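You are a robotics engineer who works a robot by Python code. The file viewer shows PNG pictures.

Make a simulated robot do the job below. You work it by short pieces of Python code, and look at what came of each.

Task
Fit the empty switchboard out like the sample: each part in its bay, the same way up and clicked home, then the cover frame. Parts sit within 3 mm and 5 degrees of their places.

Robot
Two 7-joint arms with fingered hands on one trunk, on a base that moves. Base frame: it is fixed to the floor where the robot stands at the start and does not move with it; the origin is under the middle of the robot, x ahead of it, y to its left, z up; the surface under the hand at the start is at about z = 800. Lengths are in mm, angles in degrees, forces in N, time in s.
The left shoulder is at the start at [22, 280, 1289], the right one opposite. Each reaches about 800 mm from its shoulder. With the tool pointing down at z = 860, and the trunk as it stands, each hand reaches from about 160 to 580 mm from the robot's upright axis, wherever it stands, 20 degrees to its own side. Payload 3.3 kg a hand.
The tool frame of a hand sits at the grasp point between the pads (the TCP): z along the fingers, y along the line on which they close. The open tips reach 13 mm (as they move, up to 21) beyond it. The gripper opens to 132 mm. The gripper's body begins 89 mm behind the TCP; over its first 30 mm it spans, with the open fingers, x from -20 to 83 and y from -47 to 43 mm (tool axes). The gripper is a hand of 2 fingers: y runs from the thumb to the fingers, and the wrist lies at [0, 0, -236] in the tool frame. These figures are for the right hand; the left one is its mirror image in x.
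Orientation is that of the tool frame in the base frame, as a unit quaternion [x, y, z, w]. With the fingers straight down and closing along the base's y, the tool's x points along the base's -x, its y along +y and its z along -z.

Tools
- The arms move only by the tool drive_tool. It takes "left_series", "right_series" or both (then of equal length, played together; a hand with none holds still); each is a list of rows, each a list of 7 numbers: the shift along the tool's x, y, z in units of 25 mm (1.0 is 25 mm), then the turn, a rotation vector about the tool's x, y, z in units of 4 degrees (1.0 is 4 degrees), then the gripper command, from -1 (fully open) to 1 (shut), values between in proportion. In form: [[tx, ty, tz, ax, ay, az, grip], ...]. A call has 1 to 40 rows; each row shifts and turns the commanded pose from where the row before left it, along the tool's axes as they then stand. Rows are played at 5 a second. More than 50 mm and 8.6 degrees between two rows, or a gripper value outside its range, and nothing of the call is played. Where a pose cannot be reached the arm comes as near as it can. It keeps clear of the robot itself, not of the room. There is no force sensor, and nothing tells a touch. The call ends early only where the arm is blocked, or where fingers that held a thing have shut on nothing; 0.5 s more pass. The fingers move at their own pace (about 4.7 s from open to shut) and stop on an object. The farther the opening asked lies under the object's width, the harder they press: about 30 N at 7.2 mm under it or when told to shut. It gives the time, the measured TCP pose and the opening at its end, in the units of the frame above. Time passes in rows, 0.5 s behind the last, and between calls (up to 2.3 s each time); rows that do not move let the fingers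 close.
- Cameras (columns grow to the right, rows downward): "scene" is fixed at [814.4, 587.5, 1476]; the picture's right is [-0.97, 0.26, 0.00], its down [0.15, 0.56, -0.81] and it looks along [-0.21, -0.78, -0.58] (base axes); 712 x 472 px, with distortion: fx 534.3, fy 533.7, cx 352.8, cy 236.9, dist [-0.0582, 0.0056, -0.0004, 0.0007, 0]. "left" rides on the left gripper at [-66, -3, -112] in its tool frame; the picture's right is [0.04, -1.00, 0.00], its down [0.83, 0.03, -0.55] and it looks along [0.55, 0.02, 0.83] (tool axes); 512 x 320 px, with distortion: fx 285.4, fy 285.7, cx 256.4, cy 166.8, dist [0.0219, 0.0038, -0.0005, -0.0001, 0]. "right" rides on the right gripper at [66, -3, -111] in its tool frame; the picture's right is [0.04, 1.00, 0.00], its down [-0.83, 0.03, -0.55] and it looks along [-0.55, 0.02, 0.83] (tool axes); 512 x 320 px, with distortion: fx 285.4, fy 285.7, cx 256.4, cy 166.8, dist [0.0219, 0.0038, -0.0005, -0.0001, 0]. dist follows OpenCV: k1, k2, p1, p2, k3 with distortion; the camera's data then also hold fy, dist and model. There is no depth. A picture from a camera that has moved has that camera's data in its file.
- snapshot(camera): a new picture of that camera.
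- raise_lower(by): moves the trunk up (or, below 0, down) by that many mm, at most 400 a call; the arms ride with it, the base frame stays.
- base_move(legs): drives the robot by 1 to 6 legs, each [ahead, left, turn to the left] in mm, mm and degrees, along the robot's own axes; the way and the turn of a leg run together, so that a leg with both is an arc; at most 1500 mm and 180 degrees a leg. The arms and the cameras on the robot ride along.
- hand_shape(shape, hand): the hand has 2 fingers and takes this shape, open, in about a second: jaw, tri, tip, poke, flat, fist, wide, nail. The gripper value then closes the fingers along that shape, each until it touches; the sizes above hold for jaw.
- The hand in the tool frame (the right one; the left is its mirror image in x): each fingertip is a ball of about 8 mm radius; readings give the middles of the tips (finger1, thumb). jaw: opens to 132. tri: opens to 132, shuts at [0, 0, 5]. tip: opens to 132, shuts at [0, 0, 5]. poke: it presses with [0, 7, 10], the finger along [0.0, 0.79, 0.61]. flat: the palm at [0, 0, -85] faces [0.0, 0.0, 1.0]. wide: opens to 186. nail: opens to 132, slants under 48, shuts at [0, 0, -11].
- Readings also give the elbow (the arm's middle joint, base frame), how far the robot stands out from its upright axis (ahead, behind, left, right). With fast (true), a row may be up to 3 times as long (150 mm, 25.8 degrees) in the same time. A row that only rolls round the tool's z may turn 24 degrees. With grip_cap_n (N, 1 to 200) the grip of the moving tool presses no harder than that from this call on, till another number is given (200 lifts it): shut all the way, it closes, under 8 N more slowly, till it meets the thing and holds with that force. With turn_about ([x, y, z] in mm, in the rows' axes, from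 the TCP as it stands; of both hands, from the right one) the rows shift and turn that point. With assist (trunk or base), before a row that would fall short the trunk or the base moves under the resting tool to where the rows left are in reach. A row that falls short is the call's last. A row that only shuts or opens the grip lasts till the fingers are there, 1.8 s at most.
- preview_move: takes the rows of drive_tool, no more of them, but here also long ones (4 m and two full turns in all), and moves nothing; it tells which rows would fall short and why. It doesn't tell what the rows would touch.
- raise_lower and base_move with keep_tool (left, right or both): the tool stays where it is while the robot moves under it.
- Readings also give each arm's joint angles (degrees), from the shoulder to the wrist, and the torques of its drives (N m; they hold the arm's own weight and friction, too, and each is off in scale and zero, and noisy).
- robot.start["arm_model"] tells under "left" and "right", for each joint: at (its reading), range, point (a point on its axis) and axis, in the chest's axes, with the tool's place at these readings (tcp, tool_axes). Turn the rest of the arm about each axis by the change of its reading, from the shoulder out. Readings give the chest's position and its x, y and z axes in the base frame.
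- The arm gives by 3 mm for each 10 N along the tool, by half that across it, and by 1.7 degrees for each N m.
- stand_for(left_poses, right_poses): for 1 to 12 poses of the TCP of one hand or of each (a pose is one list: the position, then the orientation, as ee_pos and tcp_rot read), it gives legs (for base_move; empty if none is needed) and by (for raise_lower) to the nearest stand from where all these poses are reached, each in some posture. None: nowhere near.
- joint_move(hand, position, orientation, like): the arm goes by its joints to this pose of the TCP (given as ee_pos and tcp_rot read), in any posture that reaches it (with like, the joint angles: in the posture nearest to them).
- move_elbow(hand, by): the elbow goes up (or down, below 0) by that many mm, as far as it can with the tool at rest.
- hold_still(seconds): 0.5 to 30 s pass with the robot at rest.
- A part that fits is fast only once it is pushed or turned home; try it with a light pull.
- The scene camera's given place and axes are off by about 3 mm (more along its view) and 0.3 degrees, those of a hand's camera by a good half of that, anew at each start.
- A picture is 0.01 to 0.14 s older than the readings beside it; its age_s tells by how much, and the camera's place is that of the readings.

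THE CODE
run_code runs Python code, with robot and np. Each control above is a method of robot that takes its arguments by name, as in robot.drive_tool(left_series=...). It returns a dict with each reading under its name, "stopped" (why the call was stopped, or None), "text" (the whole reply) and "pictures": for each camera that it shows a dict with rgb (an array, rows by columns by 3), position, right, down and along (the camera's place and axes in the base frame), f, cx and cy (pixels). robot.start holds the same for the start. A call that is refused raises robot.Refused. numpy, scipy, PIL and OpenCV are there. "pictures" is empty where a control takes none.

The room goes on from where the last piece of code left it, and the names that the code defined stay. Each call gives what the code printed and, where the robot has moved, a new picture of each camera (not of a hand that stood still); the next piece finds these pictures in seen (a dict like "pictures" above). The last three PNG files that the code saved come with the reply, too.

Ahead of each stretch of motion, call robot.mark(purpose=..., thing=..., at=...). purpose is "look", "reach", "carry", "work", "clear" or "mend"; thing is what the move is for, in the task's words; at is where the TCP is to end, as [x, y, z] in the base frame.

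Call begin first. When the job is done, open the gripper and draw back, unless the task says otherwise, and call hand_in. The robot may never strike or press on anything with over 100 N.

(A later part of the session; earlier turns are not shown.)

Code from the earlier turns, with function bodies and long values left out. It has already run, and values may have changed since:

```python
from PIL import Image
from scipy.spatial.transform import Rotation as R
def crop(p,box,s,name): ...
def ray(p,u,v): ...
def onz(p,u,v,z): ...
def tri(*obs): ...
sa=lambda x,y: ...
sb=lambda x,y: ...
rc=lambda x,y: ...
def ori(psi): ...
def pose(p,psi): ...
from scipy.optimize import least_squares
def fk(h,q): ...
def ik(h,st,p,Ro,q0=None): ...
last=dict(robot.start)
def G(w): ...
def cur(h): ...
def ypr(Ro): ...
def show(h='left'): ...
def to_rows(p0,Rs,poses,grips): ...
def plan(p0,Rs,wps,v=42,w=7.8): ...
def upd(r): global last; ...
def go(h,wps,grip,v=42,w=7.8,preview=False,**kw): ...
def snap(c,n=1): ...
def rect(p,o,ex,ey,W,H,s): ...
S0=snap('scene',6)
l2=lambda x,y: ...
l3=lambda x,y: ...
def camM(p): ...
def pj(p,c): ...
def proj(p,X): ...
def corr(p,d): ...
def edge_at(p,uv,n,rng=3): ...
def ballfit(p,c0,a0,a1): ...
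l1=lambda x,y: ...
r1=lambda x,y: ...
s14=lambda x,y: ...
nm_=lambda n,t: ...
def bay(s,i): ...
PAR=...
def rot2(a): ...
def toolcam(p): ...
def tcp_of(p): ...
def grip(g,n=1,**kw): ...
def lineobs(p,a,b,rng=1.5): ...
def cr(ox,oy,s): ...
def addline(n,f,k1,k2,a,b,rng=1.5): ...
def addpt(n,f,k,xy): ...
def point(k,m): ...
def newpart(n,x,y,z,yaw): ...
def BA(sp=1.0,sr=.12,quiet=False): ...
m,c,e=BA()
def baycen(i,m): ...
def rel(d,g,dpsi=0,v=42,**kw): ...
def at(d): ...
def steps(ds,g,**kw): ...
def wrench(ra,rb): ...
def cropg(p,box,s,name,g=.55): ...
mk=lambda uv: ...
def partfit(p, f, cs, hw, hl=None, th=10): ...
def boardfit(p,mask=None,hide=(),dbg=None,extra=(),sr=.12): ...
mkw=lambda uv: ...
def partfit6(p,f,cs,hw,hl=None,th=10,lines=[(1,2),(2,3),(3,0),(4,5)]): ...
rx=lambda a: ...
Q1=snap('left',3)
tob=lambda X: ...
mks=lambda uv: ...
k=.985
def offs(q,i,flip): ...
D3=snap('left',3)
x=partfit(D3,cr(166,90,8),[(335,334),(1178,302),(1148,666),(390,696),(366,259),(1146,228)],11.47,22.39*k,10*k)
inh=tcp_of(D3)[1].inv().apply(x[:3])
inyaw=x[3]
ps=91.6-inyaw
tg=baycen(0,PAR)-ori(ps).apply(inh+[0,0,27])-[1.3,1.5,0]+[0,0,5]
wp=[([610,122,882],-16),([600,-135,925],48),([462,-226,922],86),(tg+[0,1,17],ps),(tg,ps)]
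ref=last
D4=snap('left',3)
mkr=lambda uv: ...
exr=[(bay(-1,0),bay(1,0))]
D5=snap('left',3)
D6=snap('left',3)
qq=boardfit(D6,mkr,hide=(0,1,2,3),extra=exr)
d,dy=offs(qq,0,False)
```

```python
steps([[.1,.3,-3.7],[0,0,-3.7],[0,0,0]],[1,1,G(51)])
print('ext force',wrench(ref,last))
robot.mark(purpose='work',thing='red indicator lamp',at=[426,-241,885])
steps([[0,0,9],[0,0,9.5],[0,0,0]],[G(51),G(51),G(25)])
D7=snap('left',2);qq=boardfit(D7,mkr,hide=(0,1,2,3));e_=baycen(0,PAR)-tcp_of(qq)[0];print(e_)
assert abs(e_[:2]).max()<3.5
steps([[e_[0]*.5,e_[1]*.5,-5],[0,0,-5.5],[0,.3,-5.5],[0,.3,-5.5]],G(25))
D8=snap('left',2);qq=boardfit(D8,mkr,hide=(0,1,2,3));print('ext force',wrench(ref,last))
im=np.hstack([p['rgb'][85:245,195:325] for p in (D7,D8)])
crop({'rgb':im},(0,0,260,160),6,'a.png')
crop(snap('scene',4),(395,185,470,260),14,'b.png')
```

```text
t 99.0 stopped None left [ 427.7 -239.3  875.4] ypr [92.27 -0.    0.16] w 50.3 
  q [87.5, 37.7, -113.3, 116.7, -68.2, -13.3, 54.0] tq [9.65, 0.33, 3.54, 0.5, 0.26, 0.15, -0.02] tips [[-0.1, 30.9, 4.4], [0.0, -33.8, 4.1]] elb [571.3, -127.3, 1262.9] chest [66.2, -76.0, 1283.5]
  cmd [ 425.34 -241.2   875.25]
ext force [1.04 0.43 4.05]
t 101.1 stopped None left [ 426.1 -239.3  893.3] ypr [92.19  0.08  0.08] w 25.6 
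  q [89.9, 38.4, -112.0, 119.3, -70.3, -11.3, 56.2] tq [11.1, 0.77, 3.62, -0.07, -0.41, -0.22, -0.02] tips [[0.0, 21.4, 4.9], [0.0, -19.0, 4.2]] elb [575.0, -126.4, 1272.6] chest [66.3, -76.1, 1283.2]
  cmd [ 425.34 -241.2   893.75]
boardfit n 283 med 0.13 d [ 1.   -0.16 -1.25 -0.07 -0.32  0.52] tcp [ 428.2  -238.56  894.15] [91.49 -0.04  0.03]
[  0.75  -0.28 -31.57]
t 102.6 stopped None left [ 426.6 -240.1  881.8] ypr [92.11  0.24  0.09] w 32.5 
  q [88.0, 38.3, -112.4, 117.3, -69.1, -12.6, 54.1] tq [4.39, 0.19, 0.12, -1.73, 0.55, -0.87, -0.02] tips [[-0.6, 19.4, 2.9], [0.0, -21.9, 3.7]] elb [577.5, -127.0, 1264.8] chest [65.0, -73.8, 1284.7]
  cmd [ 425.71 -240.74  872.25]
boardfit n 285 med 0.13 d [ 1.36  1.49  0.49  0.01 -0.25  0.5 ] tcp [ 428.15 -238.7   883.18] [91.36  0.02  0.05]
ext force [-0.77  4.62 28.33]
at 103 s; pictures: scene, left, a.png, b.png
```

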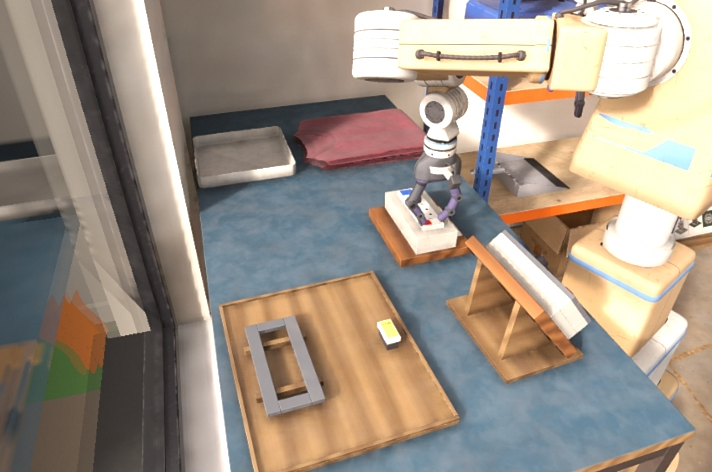

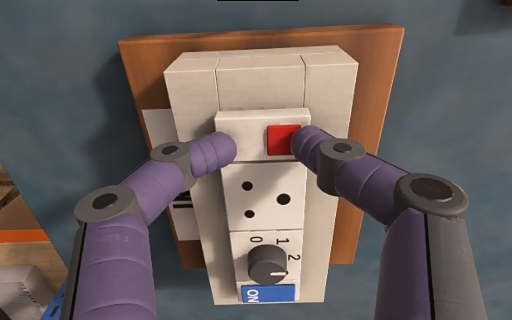

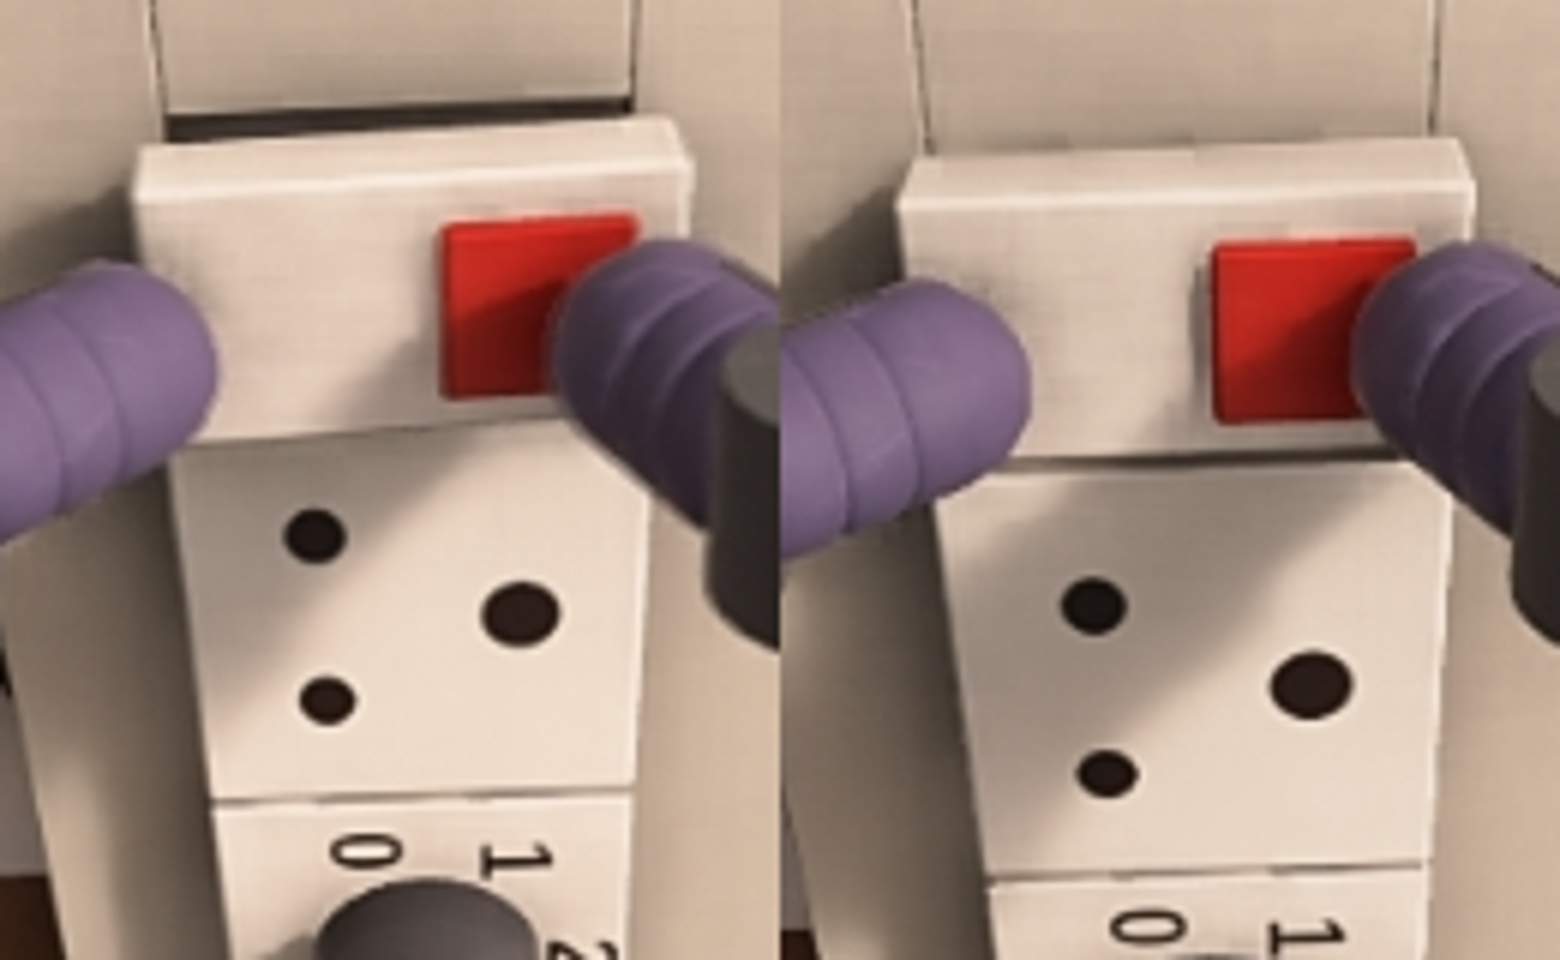

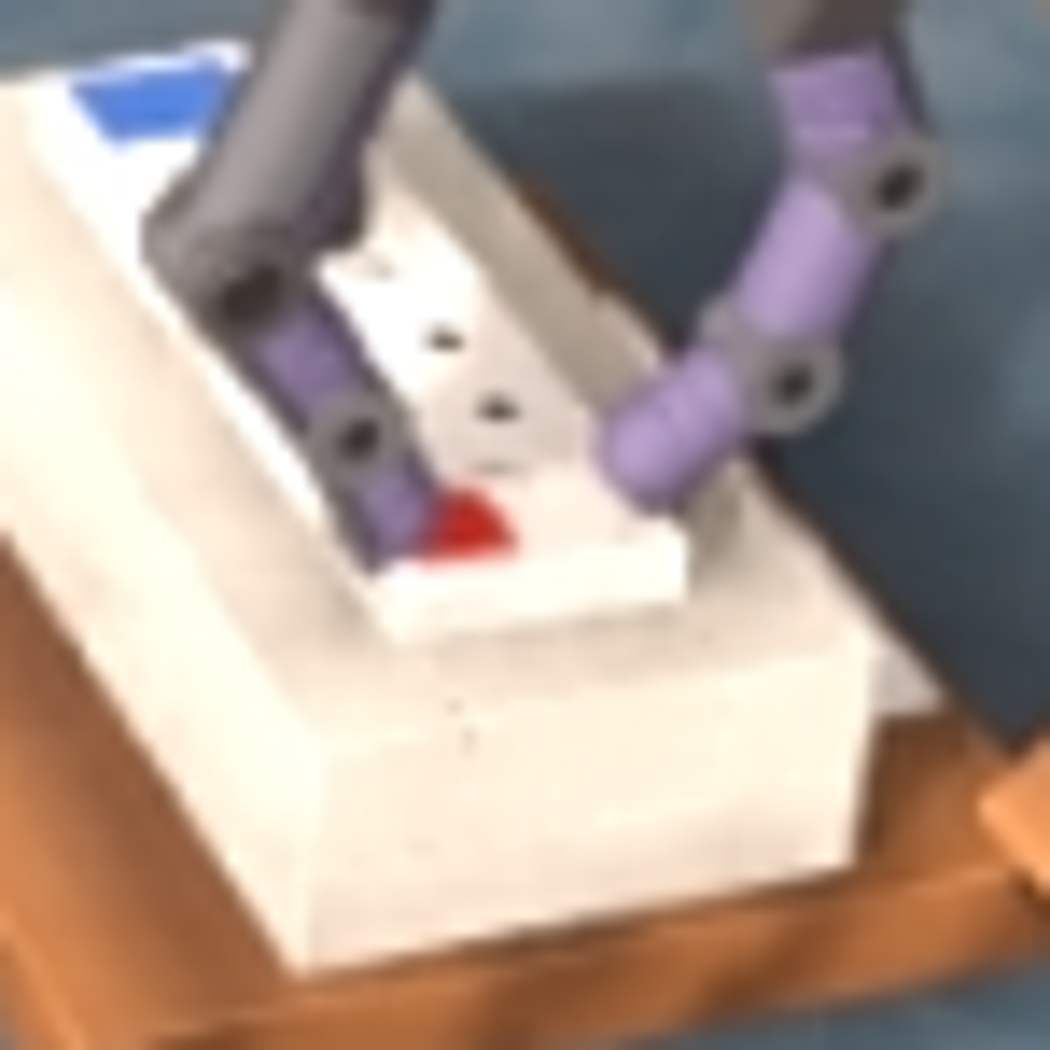

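```python
robot.mark(purpose='work',thing='red indicator lamp',at=[426,-241,877])
steps([[0,-.3,7.5],[0,-.3,7.5],[0,0,0],[0,0,-6.5],[0,0,-6],[0,0,0]],[G(25),G(25),G(52),G(52),G(52),1],grip_cap_n=14)
La=snap('left',2);q=boardfit(La,mkr,hide=(0,1,2,3));print('ext force',wrench(ref,last))
steps([[0,0,2.5],[0,0,2.5]],1)
Lb=snap('left',2);q=boardfit(Lb,mkr,hide=(0,1,2,3));print('ext force',wrench(ref,last))
im=np.hstack([p['rgb'][95:255,195:325] for p in (La,Lb)])
crop({'rgb':im},(0,0,260,160),6,'a.png')
Sc=corr(S0,c['s'])
Image.fromarray(rect(Sc,[775,5,826],[0,-1,0],[-1,0,0],240,140,6)).save('b.png')
Image.fromarray(rect(corr(Q1,c['l']),[775,5,826],[0,-1,0],[-1,0,0],240,140,6)).save('c.png')
```

```text
t 106.0 stopped None left [ 426.6 -242.   875.5] ypr [92.27  0.09 -0.24] w 41.3 
  q [87.3, 37.3, -113.8, 115.9, -67.6, -13.6, 53.7] tq [9.4, -0.65, 3.31, 0.74, 0.27, 0.21, 0.05] tips [[0.4, 27.8, 3.7], [-0.1, -27.8, 4.0]] elb [571.0, -128.7, 1261.0] chest [67.7, -75.2, 1287.6]
  cmd [ 425.71 -241.34  874.75]
boardfit n 296 med 0.22 d [ 1.6   1.67 -0.34 -0.   -0.28  0.47] tcp [ 429.35 -240.99  876.31] [91.41 -0.03 -0.1 ]
ext force [1.39 0.19 4.66]
t 106.7 stopped None left [ 427.9 -241.9  878.2] ypr [92.27 -0.08 -0.08] w 40.9 
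  q [87.5, 37.4, -113.6, 116.3, -67.9, -13.4, 53.9] tq [12.81, 0.52, 5.01, 0.75, -0.27, 0.32, -0.04] tips [[-0.4, 27.9, 4.8], [-0.1, -27.8, 4.0]] elb [571.7, -127.5, 1263.9] chest [67.7, -75.7, 1287.4]
  cmd [ 425.71 -241.34  879.75]
boardfit n 298 med 0.24 d [ 2.3   0.7   0.43 -0.12 -0.27  0.53] tcp [ 429.43 -240.73  877.5 ] [91.37  0.03 -0.06]
ext force [-0.06 -1.09 -7.65]
at 107 s; pictures: scene, left, a.png, b.png, c.png
```

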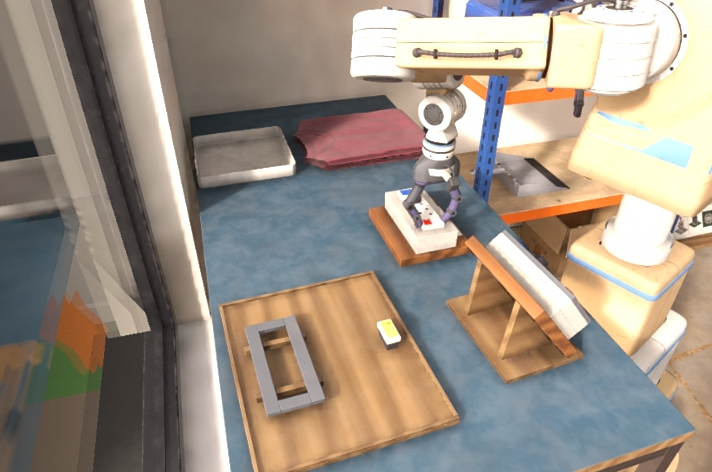

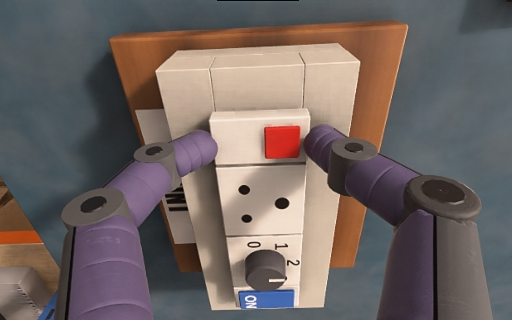

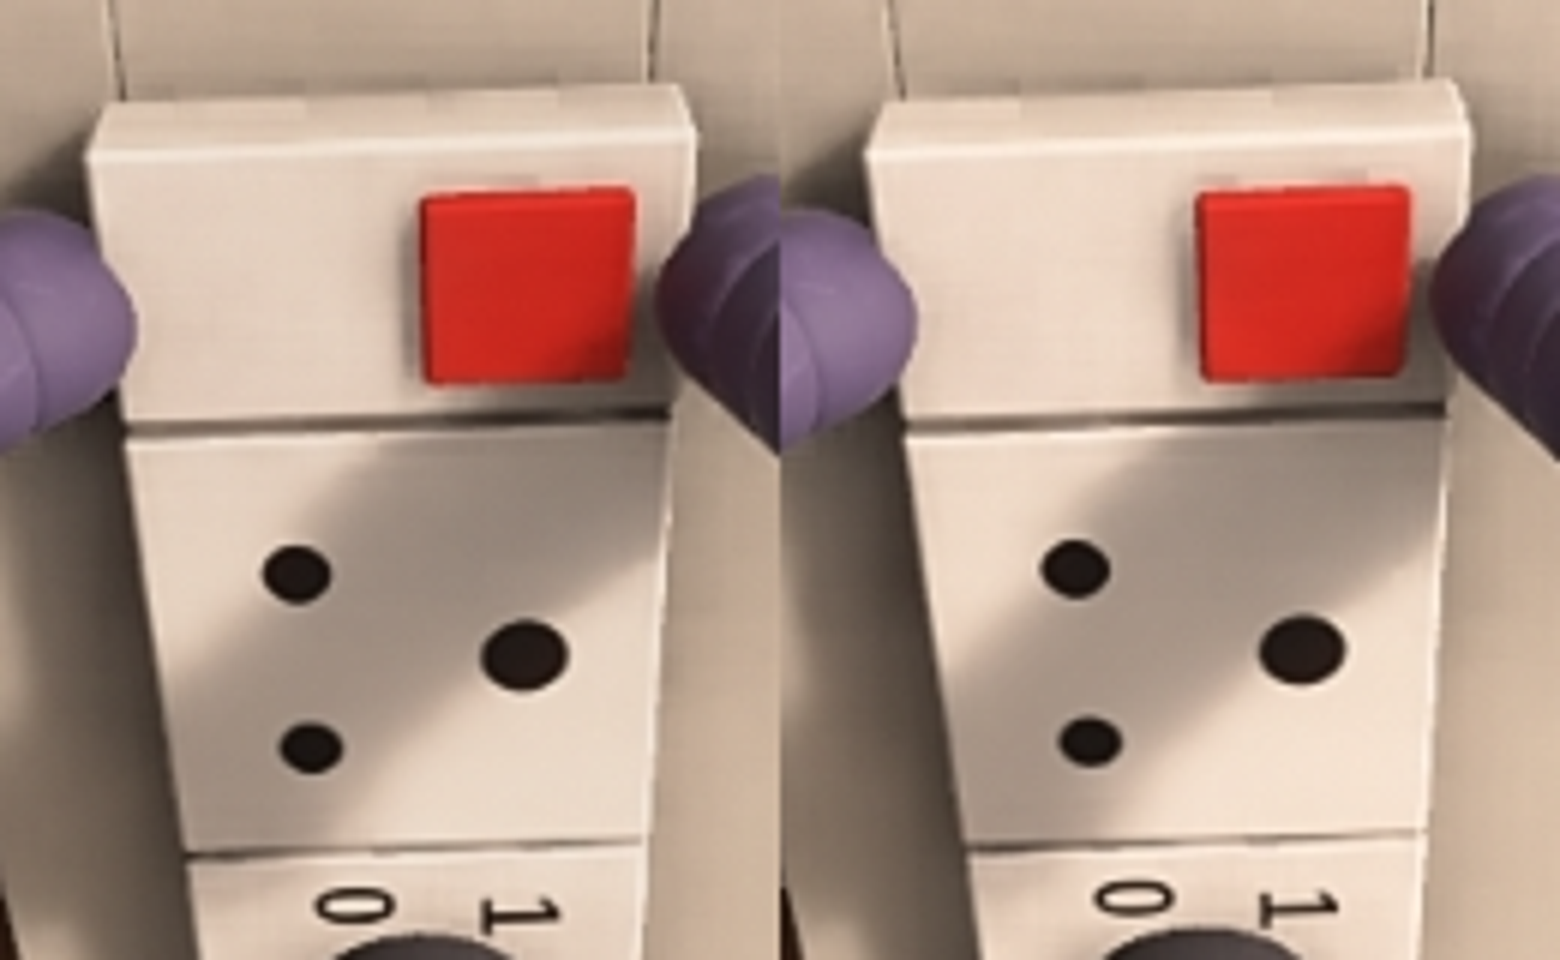

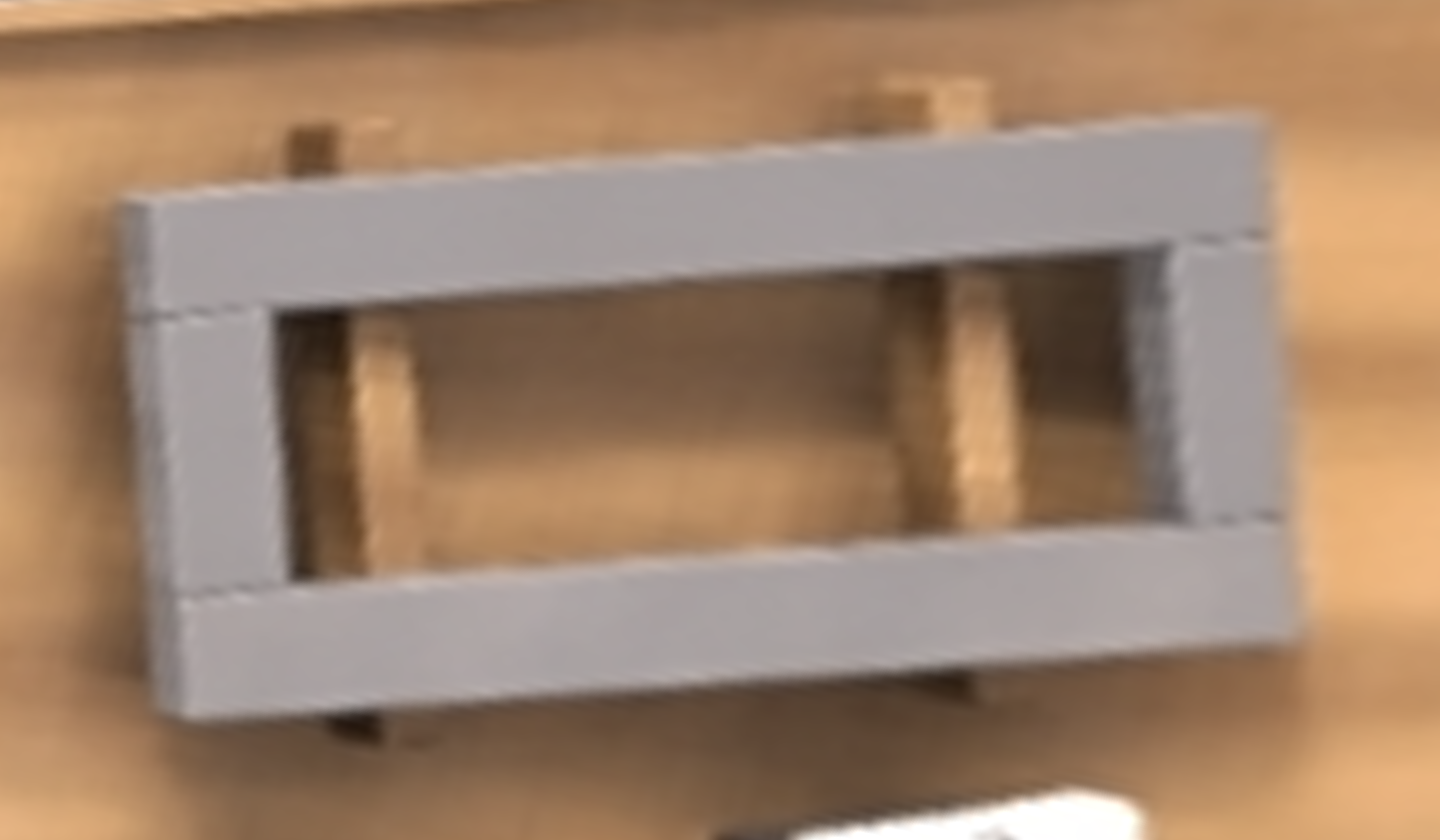

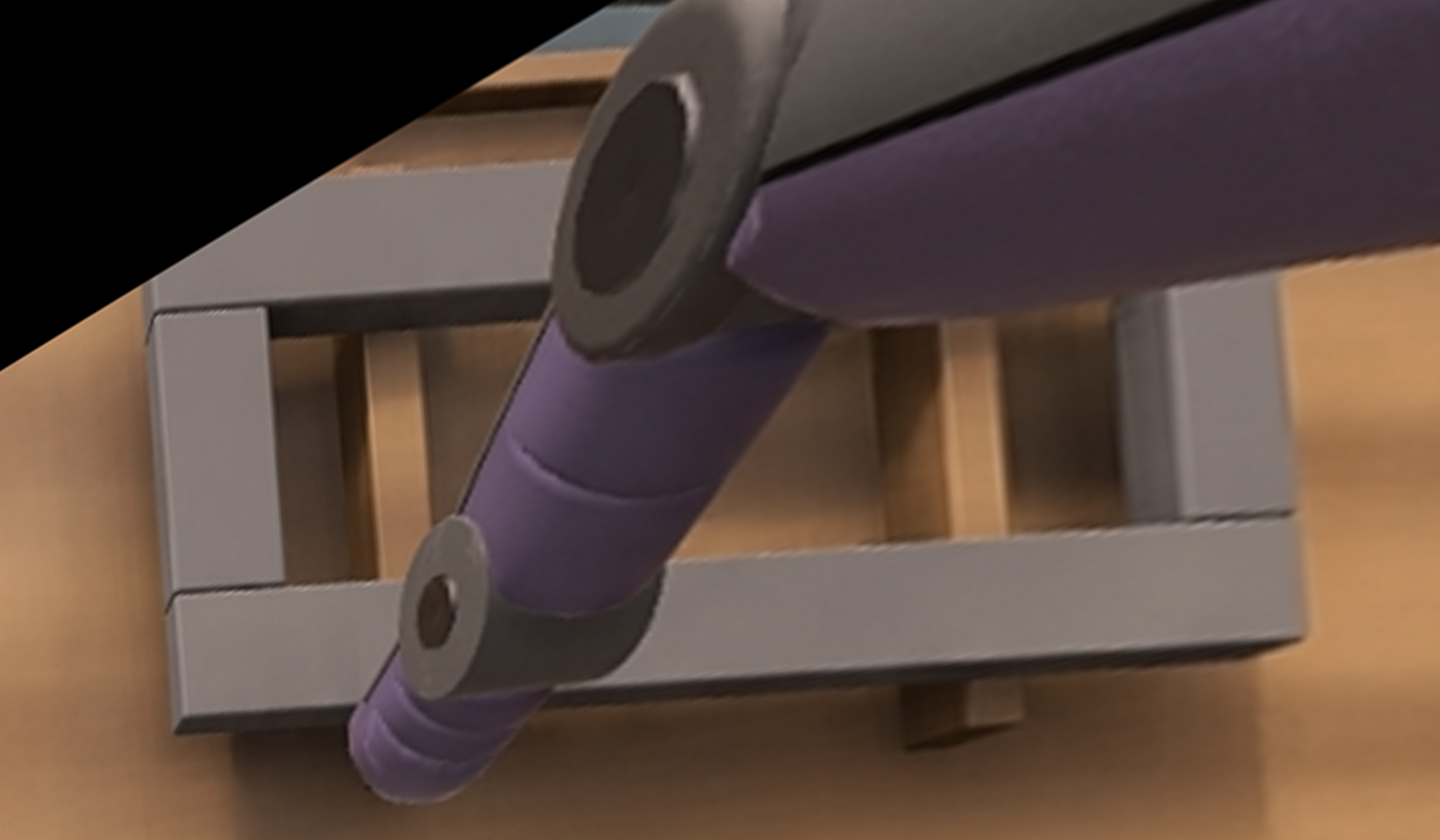

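```python
robot.mark(purpose='clear',thing='red indicator lamp',at=at([0,0,-2.5]))
steps([[0,0,-2.5],[0,0,0]],[1,G(52)])
robot.mark(purpose='reach',thing='cover frame',at=[773.5,2,860])
wp=[([436,-236,915],92),([610,-165,925],93),([762,-10,895],94.5),([773.5,2,860],94.5)]
go('left',wp+[([773.5,2,826],94.5)],G(103),preview=True)
go('left',wp,G(103))
F1=snap('left',3)
crop(F1,(130,0,390,260),5,'a.png')
```

```text
t 108.0 stopped None left [ 428.4 -241.4  876.6] ypr [92.27  0.08 -0.08] w 51.0 
  q [87.4, 37.4, -113.6, 116.3, -67.8, -13.5, 53.9] tq [10.77, -0.14, 4.08, 0.51, 0.0, 0.01, 0.02] tips [[-0.4, 32.9, 5.2], [-0.2, -33.8, 4.6]] elb [571.7, -127.5, 1263.9] chest [66.6, -76.4, 1286.9]
  cmd [ 425.71 -241.34  877.25]
15 every row is in reach
left fingertips at the last pose, as now bent (base frame): [[742.0, 1.0, 820.0], [809.0, 6.0, 820.0]]
t 111.7 stopped None left [776.6   3.4 858.4] ypr [94.62  0.08  0.08] w 100.5 
  q [83.8, 80.5, -120.8, 61.7, -55.5, 15.8, -34.0] tq [5.65, 2.01, 3.23, -1.5, -0.02, -0.05, 0.01] tips [[0.1, 58.3, 5.5], [0.0, -59.4, 5.8]] elb [611.6, 84.4, 1267.5] chest [69.3, -73.3, 1288.1]
at 112 s; pictures: scene, left, a.png
```

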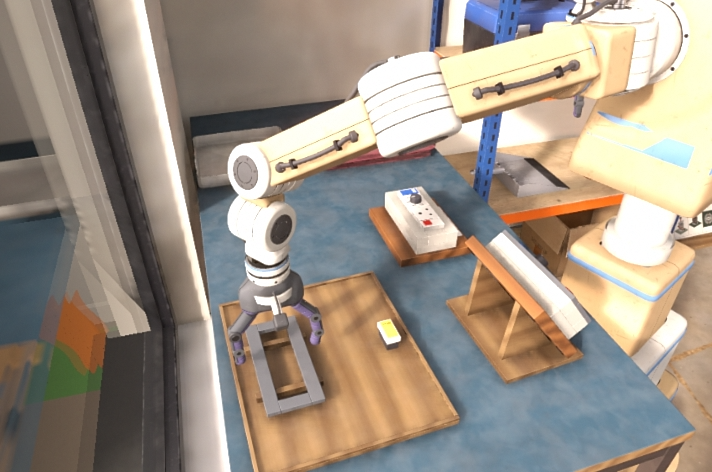

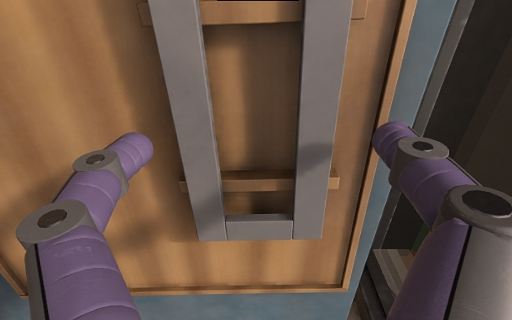

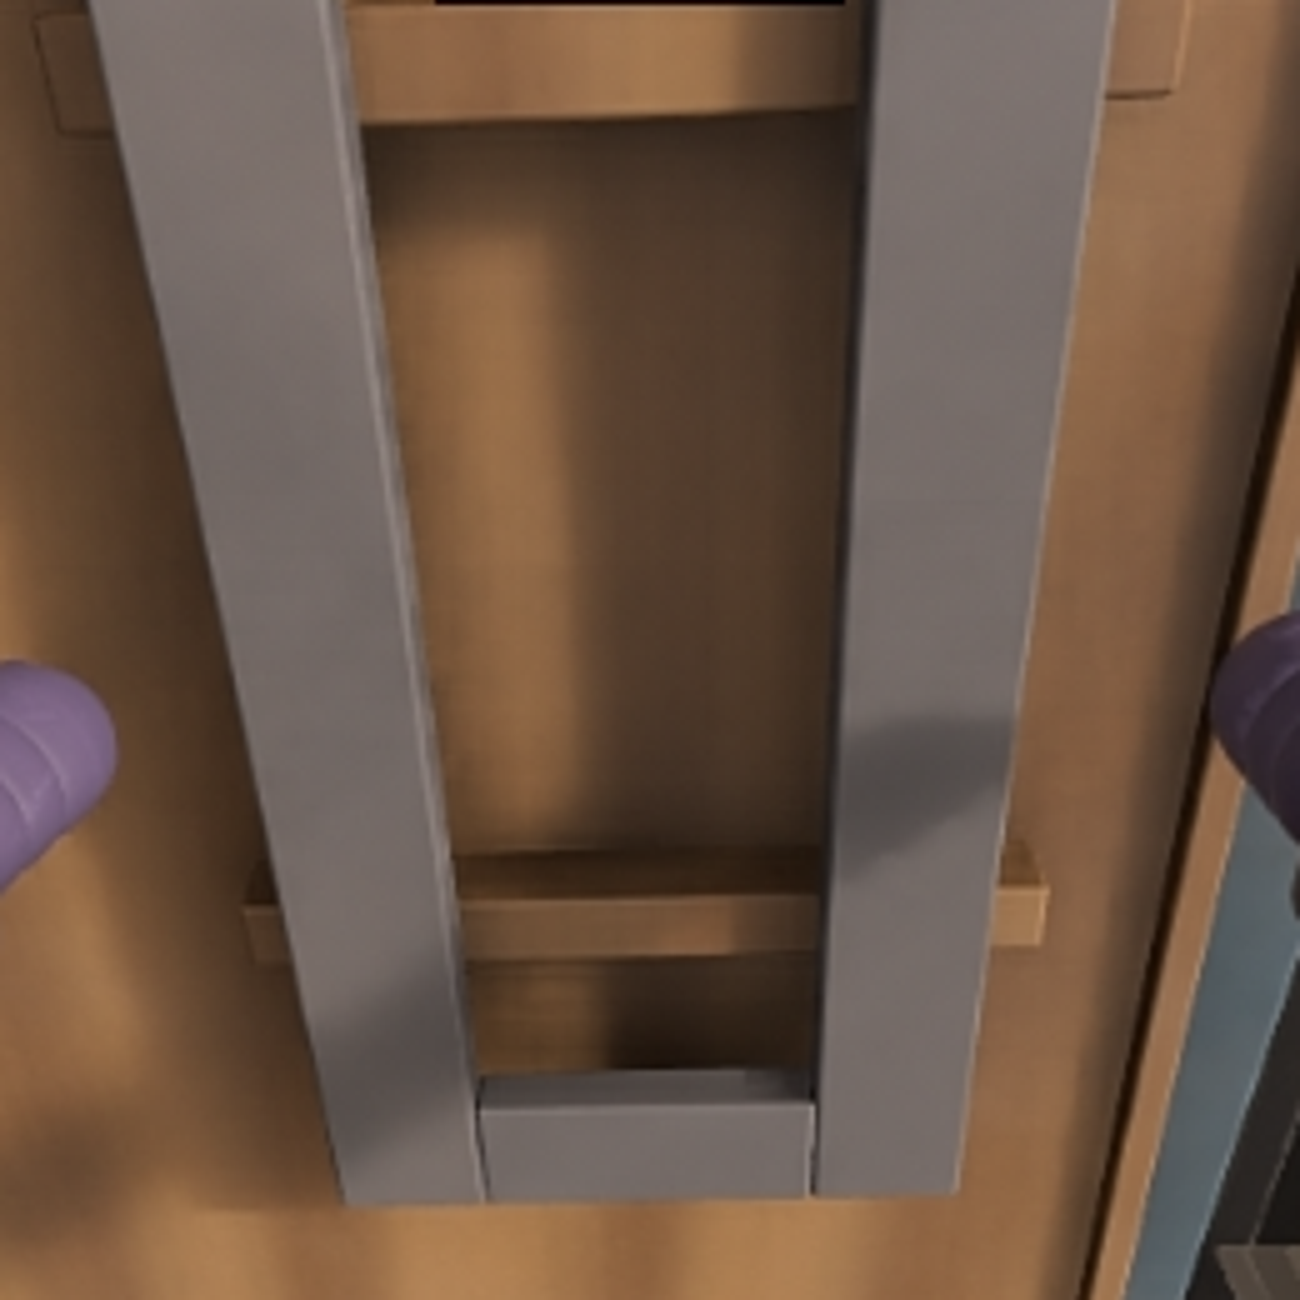

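```python
def framefit(p,f,Lf,Rt,End,free=False,extra=None):
    a,b=PAR['a'],PAR['b'];p0,Ro=tcp_of(p);psi=ypr(Ro)[0]
    loc=np.array([[b,a,0],[b,-a,0],[-b,-a,0],[-b,a,0]])
    LL=[(0,3,lineobs(p,f(*Lf[0]),f(*Lf[1]))),(1,2,lineobs(p,f(*Rt[0]),f(*Rt[1]))),(2,3,lineobs(p,f(*End[0]),f(*End[1])))]
    Rw=lambda x:R.from_euler('ZYX',[psi+x[3],x[4],x[5]],degrees=True)
    def fn(x):
        X=Rw(x).apply(loc)+p0+x[:3];r=[]
        for i,j,ee in LL:
            N=camM(p)@np.cross(X[i]-p['position'],X[j]-p['position']);r.append(np.array(ee)@N/np.linalg.norm(N[:2])*285/.2)
        return np.r_[np.concatenate(r),x[4]/(3 if free else .1),x[5]/(.5 if free else .1)]
    s=least_squares(fn,[0,0,-10,0,0,0]);print('frame rel. TCP',s.x,'res',s.fun[:6]*.2)
    def loc_of(u,v,z=0):
        o,d=ray(p,*f(u,v));o=Rw(s.x).inv().apply(o-p0-s.x[:3]);d=Rw(s.x).inv().apply(d);return o+d*(z-o[2])/d[2]
    return s.x,loc_of
x,lo=framefit(F1,cr(130,0,5),[(94,20),(338,1180)],[(1113,20),(962,1170)],[(360,1205),(945,1195)])
print(lo(481,1107),lo(813,1102),lo(880,20),lo(335,20),lo(850,560))
for z in (-6,-8,-10): print(z,lo(650,1072,z),lo(650,897,z),lo(650,955,z))
```

```text
frame rel. TCP [ -3.23   0.91 -30.42  -0.4    0.07  -0.03] res [-0.07  0.11  0.09 -0.14  0.08 -0.08]
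[-73.54  22.47   0.  ] [-73.92 -22.62   0.  ] [ 53.13 -23.62   0.  ] [54.63 23.04  0.  ] [  4.16 -23.66   0.  ]
-6 [-73.41  -0.56  -6.  ] [-43.34  -1.37  -6.  ] [-52.73  -1.12  -6.  ]
-8 [-75.27  -0.52  -8.  ] [-44.79  -1.34  -8.  ] [-54.32  -1.09  -8.  ]
-10 [-77.14  -0.49 -10.  ] [-46.25  -1.31 -10.  ] [-55.9   -1.06 -10.  ]
at 112 s; pictures: none, as the robot has not moved
```

```python
d=x[:3]+[1.0,-.5,-.2]
robot.mark(purpose='reach',thing='cover frame',at=at(d))
rel(d,G(97),x[3],v=20)
F2=snap('left',3)
crop(F2,(120,0,400,280),5,'a.png')
crop(snap('scene',4),(220,310,340,420),10,'b.png')
```

```text
t 112.7 stopped None left [772.9   2.9 828.5] ypr [94.05 -0.01  0.32] w 92.7 
  q [76.1, 77.4, -121.4, 59.7, -47.5, 18.3, -30.5] tq [5.8, 3.91, 2.94, -1.81, -0.04, -0.05, -0.03] tips [[0.0, 57.3, 5.0], [-0.1, -56.6, 5.4]] elb [613.7, 71.6, 1255.5] chest [69.2, -73.3, 1288.1]
at 113 s; pictures: scene, left, a.png, b.png
```

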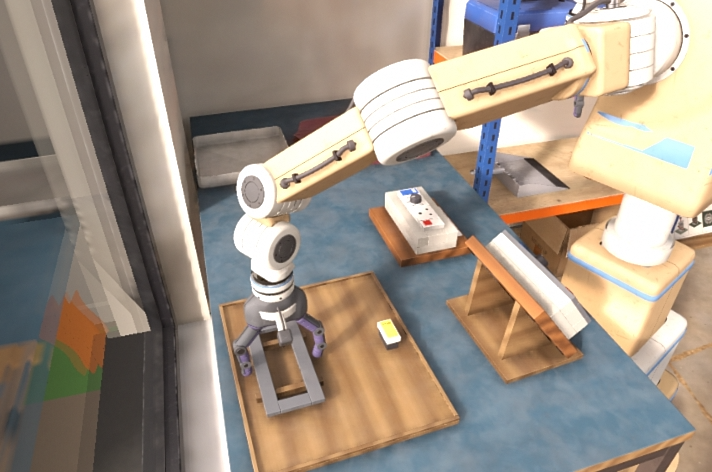

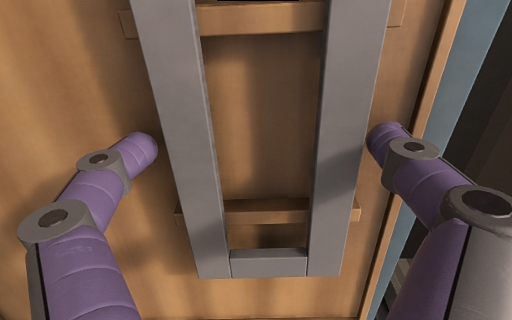

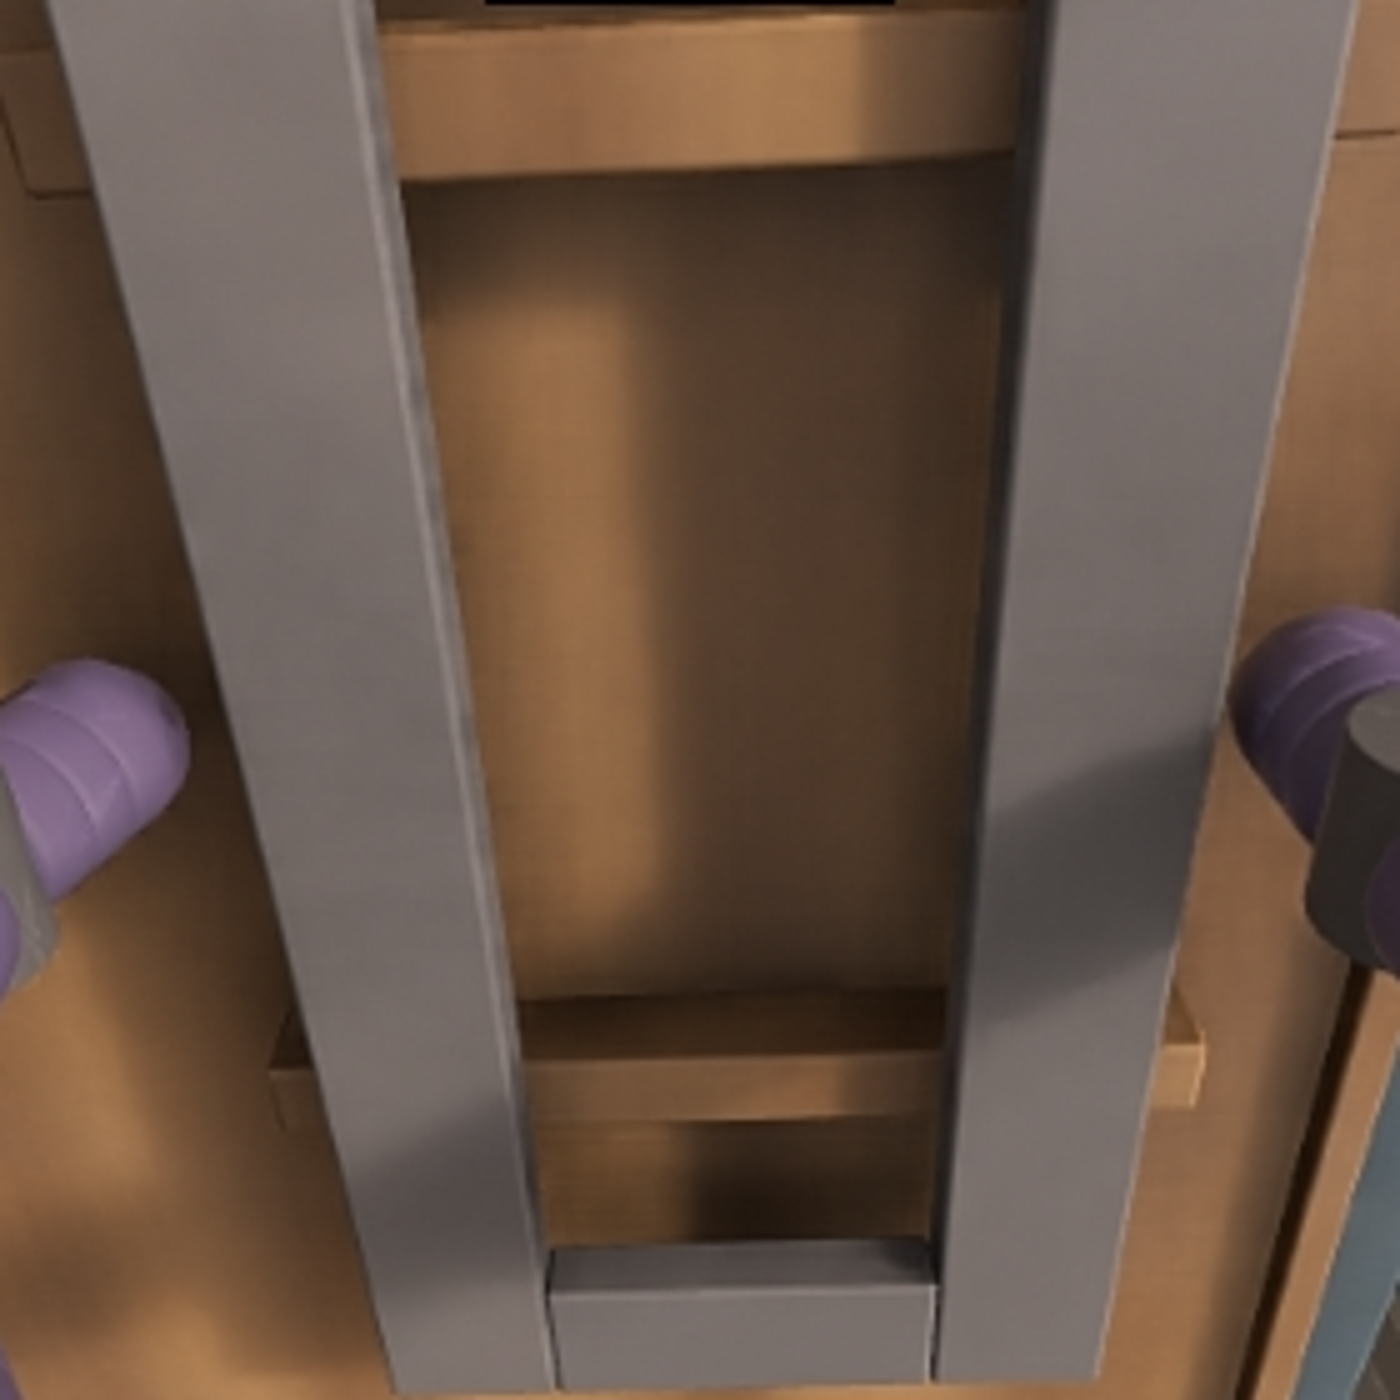

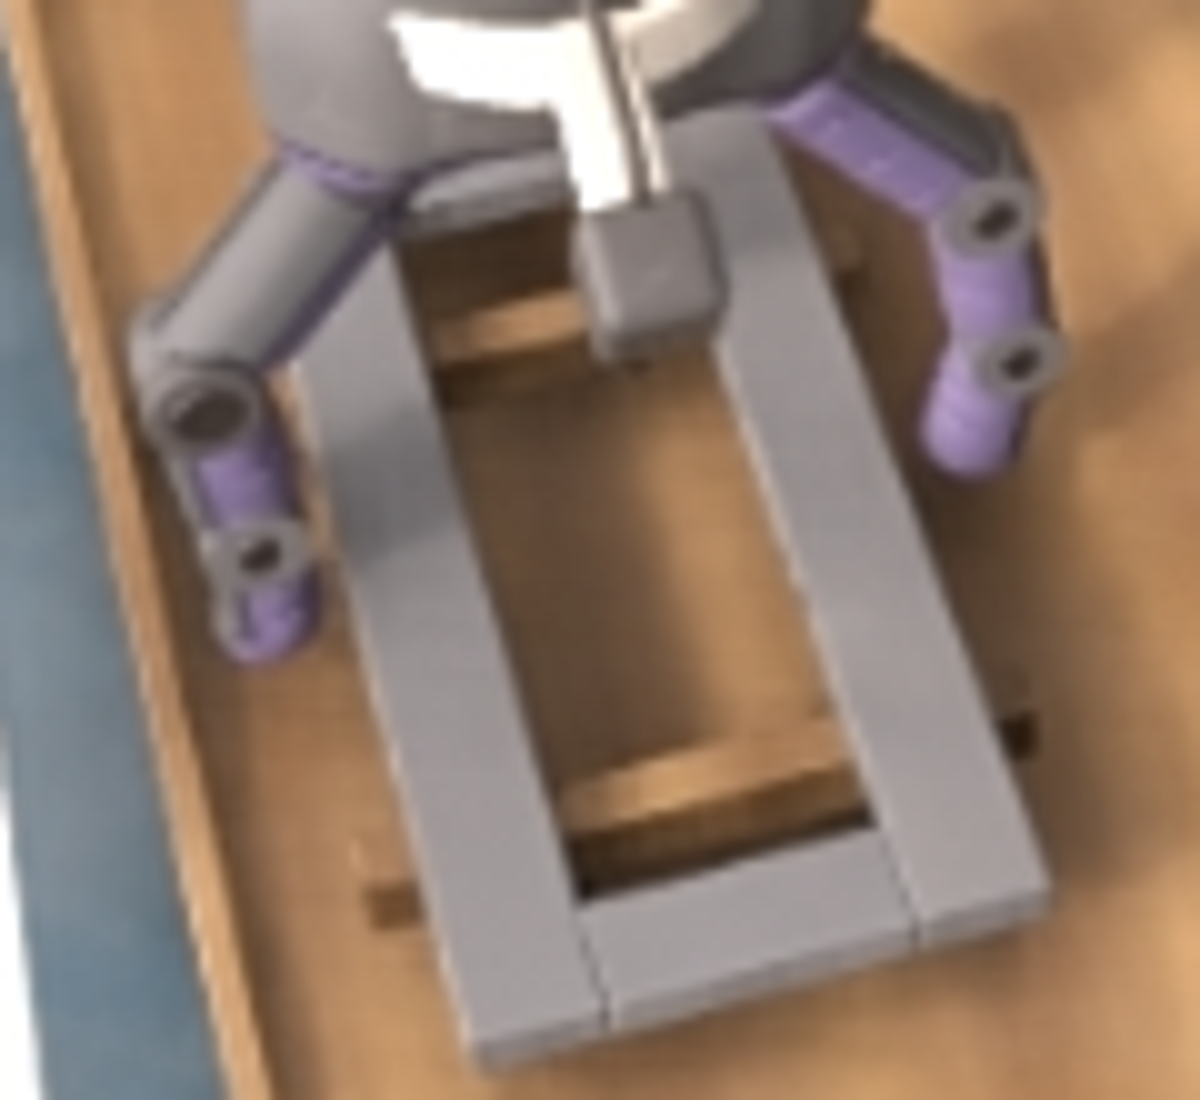

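```python
x,lo=framefit(F2,cr(120,0,5),[(52,20),(386,1370)],[(1355,20),(1103,1360)],[(410,1393),(1085,1379)])
SF=corr(seen['scene'],c['s']);g=cr(220,310,10)
p0,Ro=tcp_of(F2);Rf=R.from_euler('z',ypr(Ro)[0]+x[3],degrees=True);a_,b_=PAR['a'],PAR['b']
W=Rf.apply([[b_,-a_,0],[b_,a_,0],[-b_,a_,0]])+p0+x[:3]
sh=np.array([g(470,1045),g(1048,888),g(758,100)])-proj(SF,W);print(sh);sh=sh.mean(0)
Wt=p0+Ro.apply(last['left_fingertips'])
for k_,((a0,a1),sp) in enumerate([((-110,30),(972,425)),((-220,-80),(268,615))]):
    dd,al,res=ballfit(F2,proj(F2,Wt[k_])[0],a0,a1);uv=proj(F2,F2['position']+dd*100)[0]
    X,er=tri((F2,*uv),(SF,*(np.array(g(*sp))-sh)));print('ball in frame axes',Rf.inv().apply(X-p0-x[:3]),er)
```

```text
frame rel. TCP [1.37 1.36 0.   0.17 0.1  0.  ] res [-0.07  0.13  0.07 -0.13 -0.    0.  ]
[[ 1.37 -0.14]
 [ 0.87  0.27]
 [ 2.42  4.38]]
ball in frame axes [ 1.49 56.6   1.71] [1.2, 1.2]
ball in frame axes [ -3.67 -56.12  -7.29] [1.5, 1.5]
at 113 s; pictures: none, as the robot has not moved
```

```python
robot.mark(purpose='reach',thing='cover frame',at=at([1.2,1.2,-.3]))
steps([[1.2,1.2,-.3],[0,0,0]],[G(94),1],grip_cap_n=13)
F3=snap('left',3)
im=np.hstack([F3['rgb'][110:190,110:200],F3['rgb'][110:190,330:420]])
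crop({'rgb':im},(0,0,180,80),8,'b.png')
crop(F3,(120,0,400,290),4,'a.png')
```

```text
t 114.3 stopped None left [774.9   3.3 828. ] ypr [94.05 -0.01  0.16] w 80.9 
  q [76.0, 77.3, -121.5, 59.2, -47.4, 18.7, -30.7] tq [5.11, 2.91, 2.49, -2.22, 0.03, 0.13, 0.02] tips [[0.1, 46.8, 4.9], [0.4, -51.7, 5.2]] elb [613.7, 71.6, 1255.5] chest [69.2, -73.3, 1288.1]
  cmd [772.47   3.61 829.08]
at 114 s; pictures: scene, left, b.png, a.png
```

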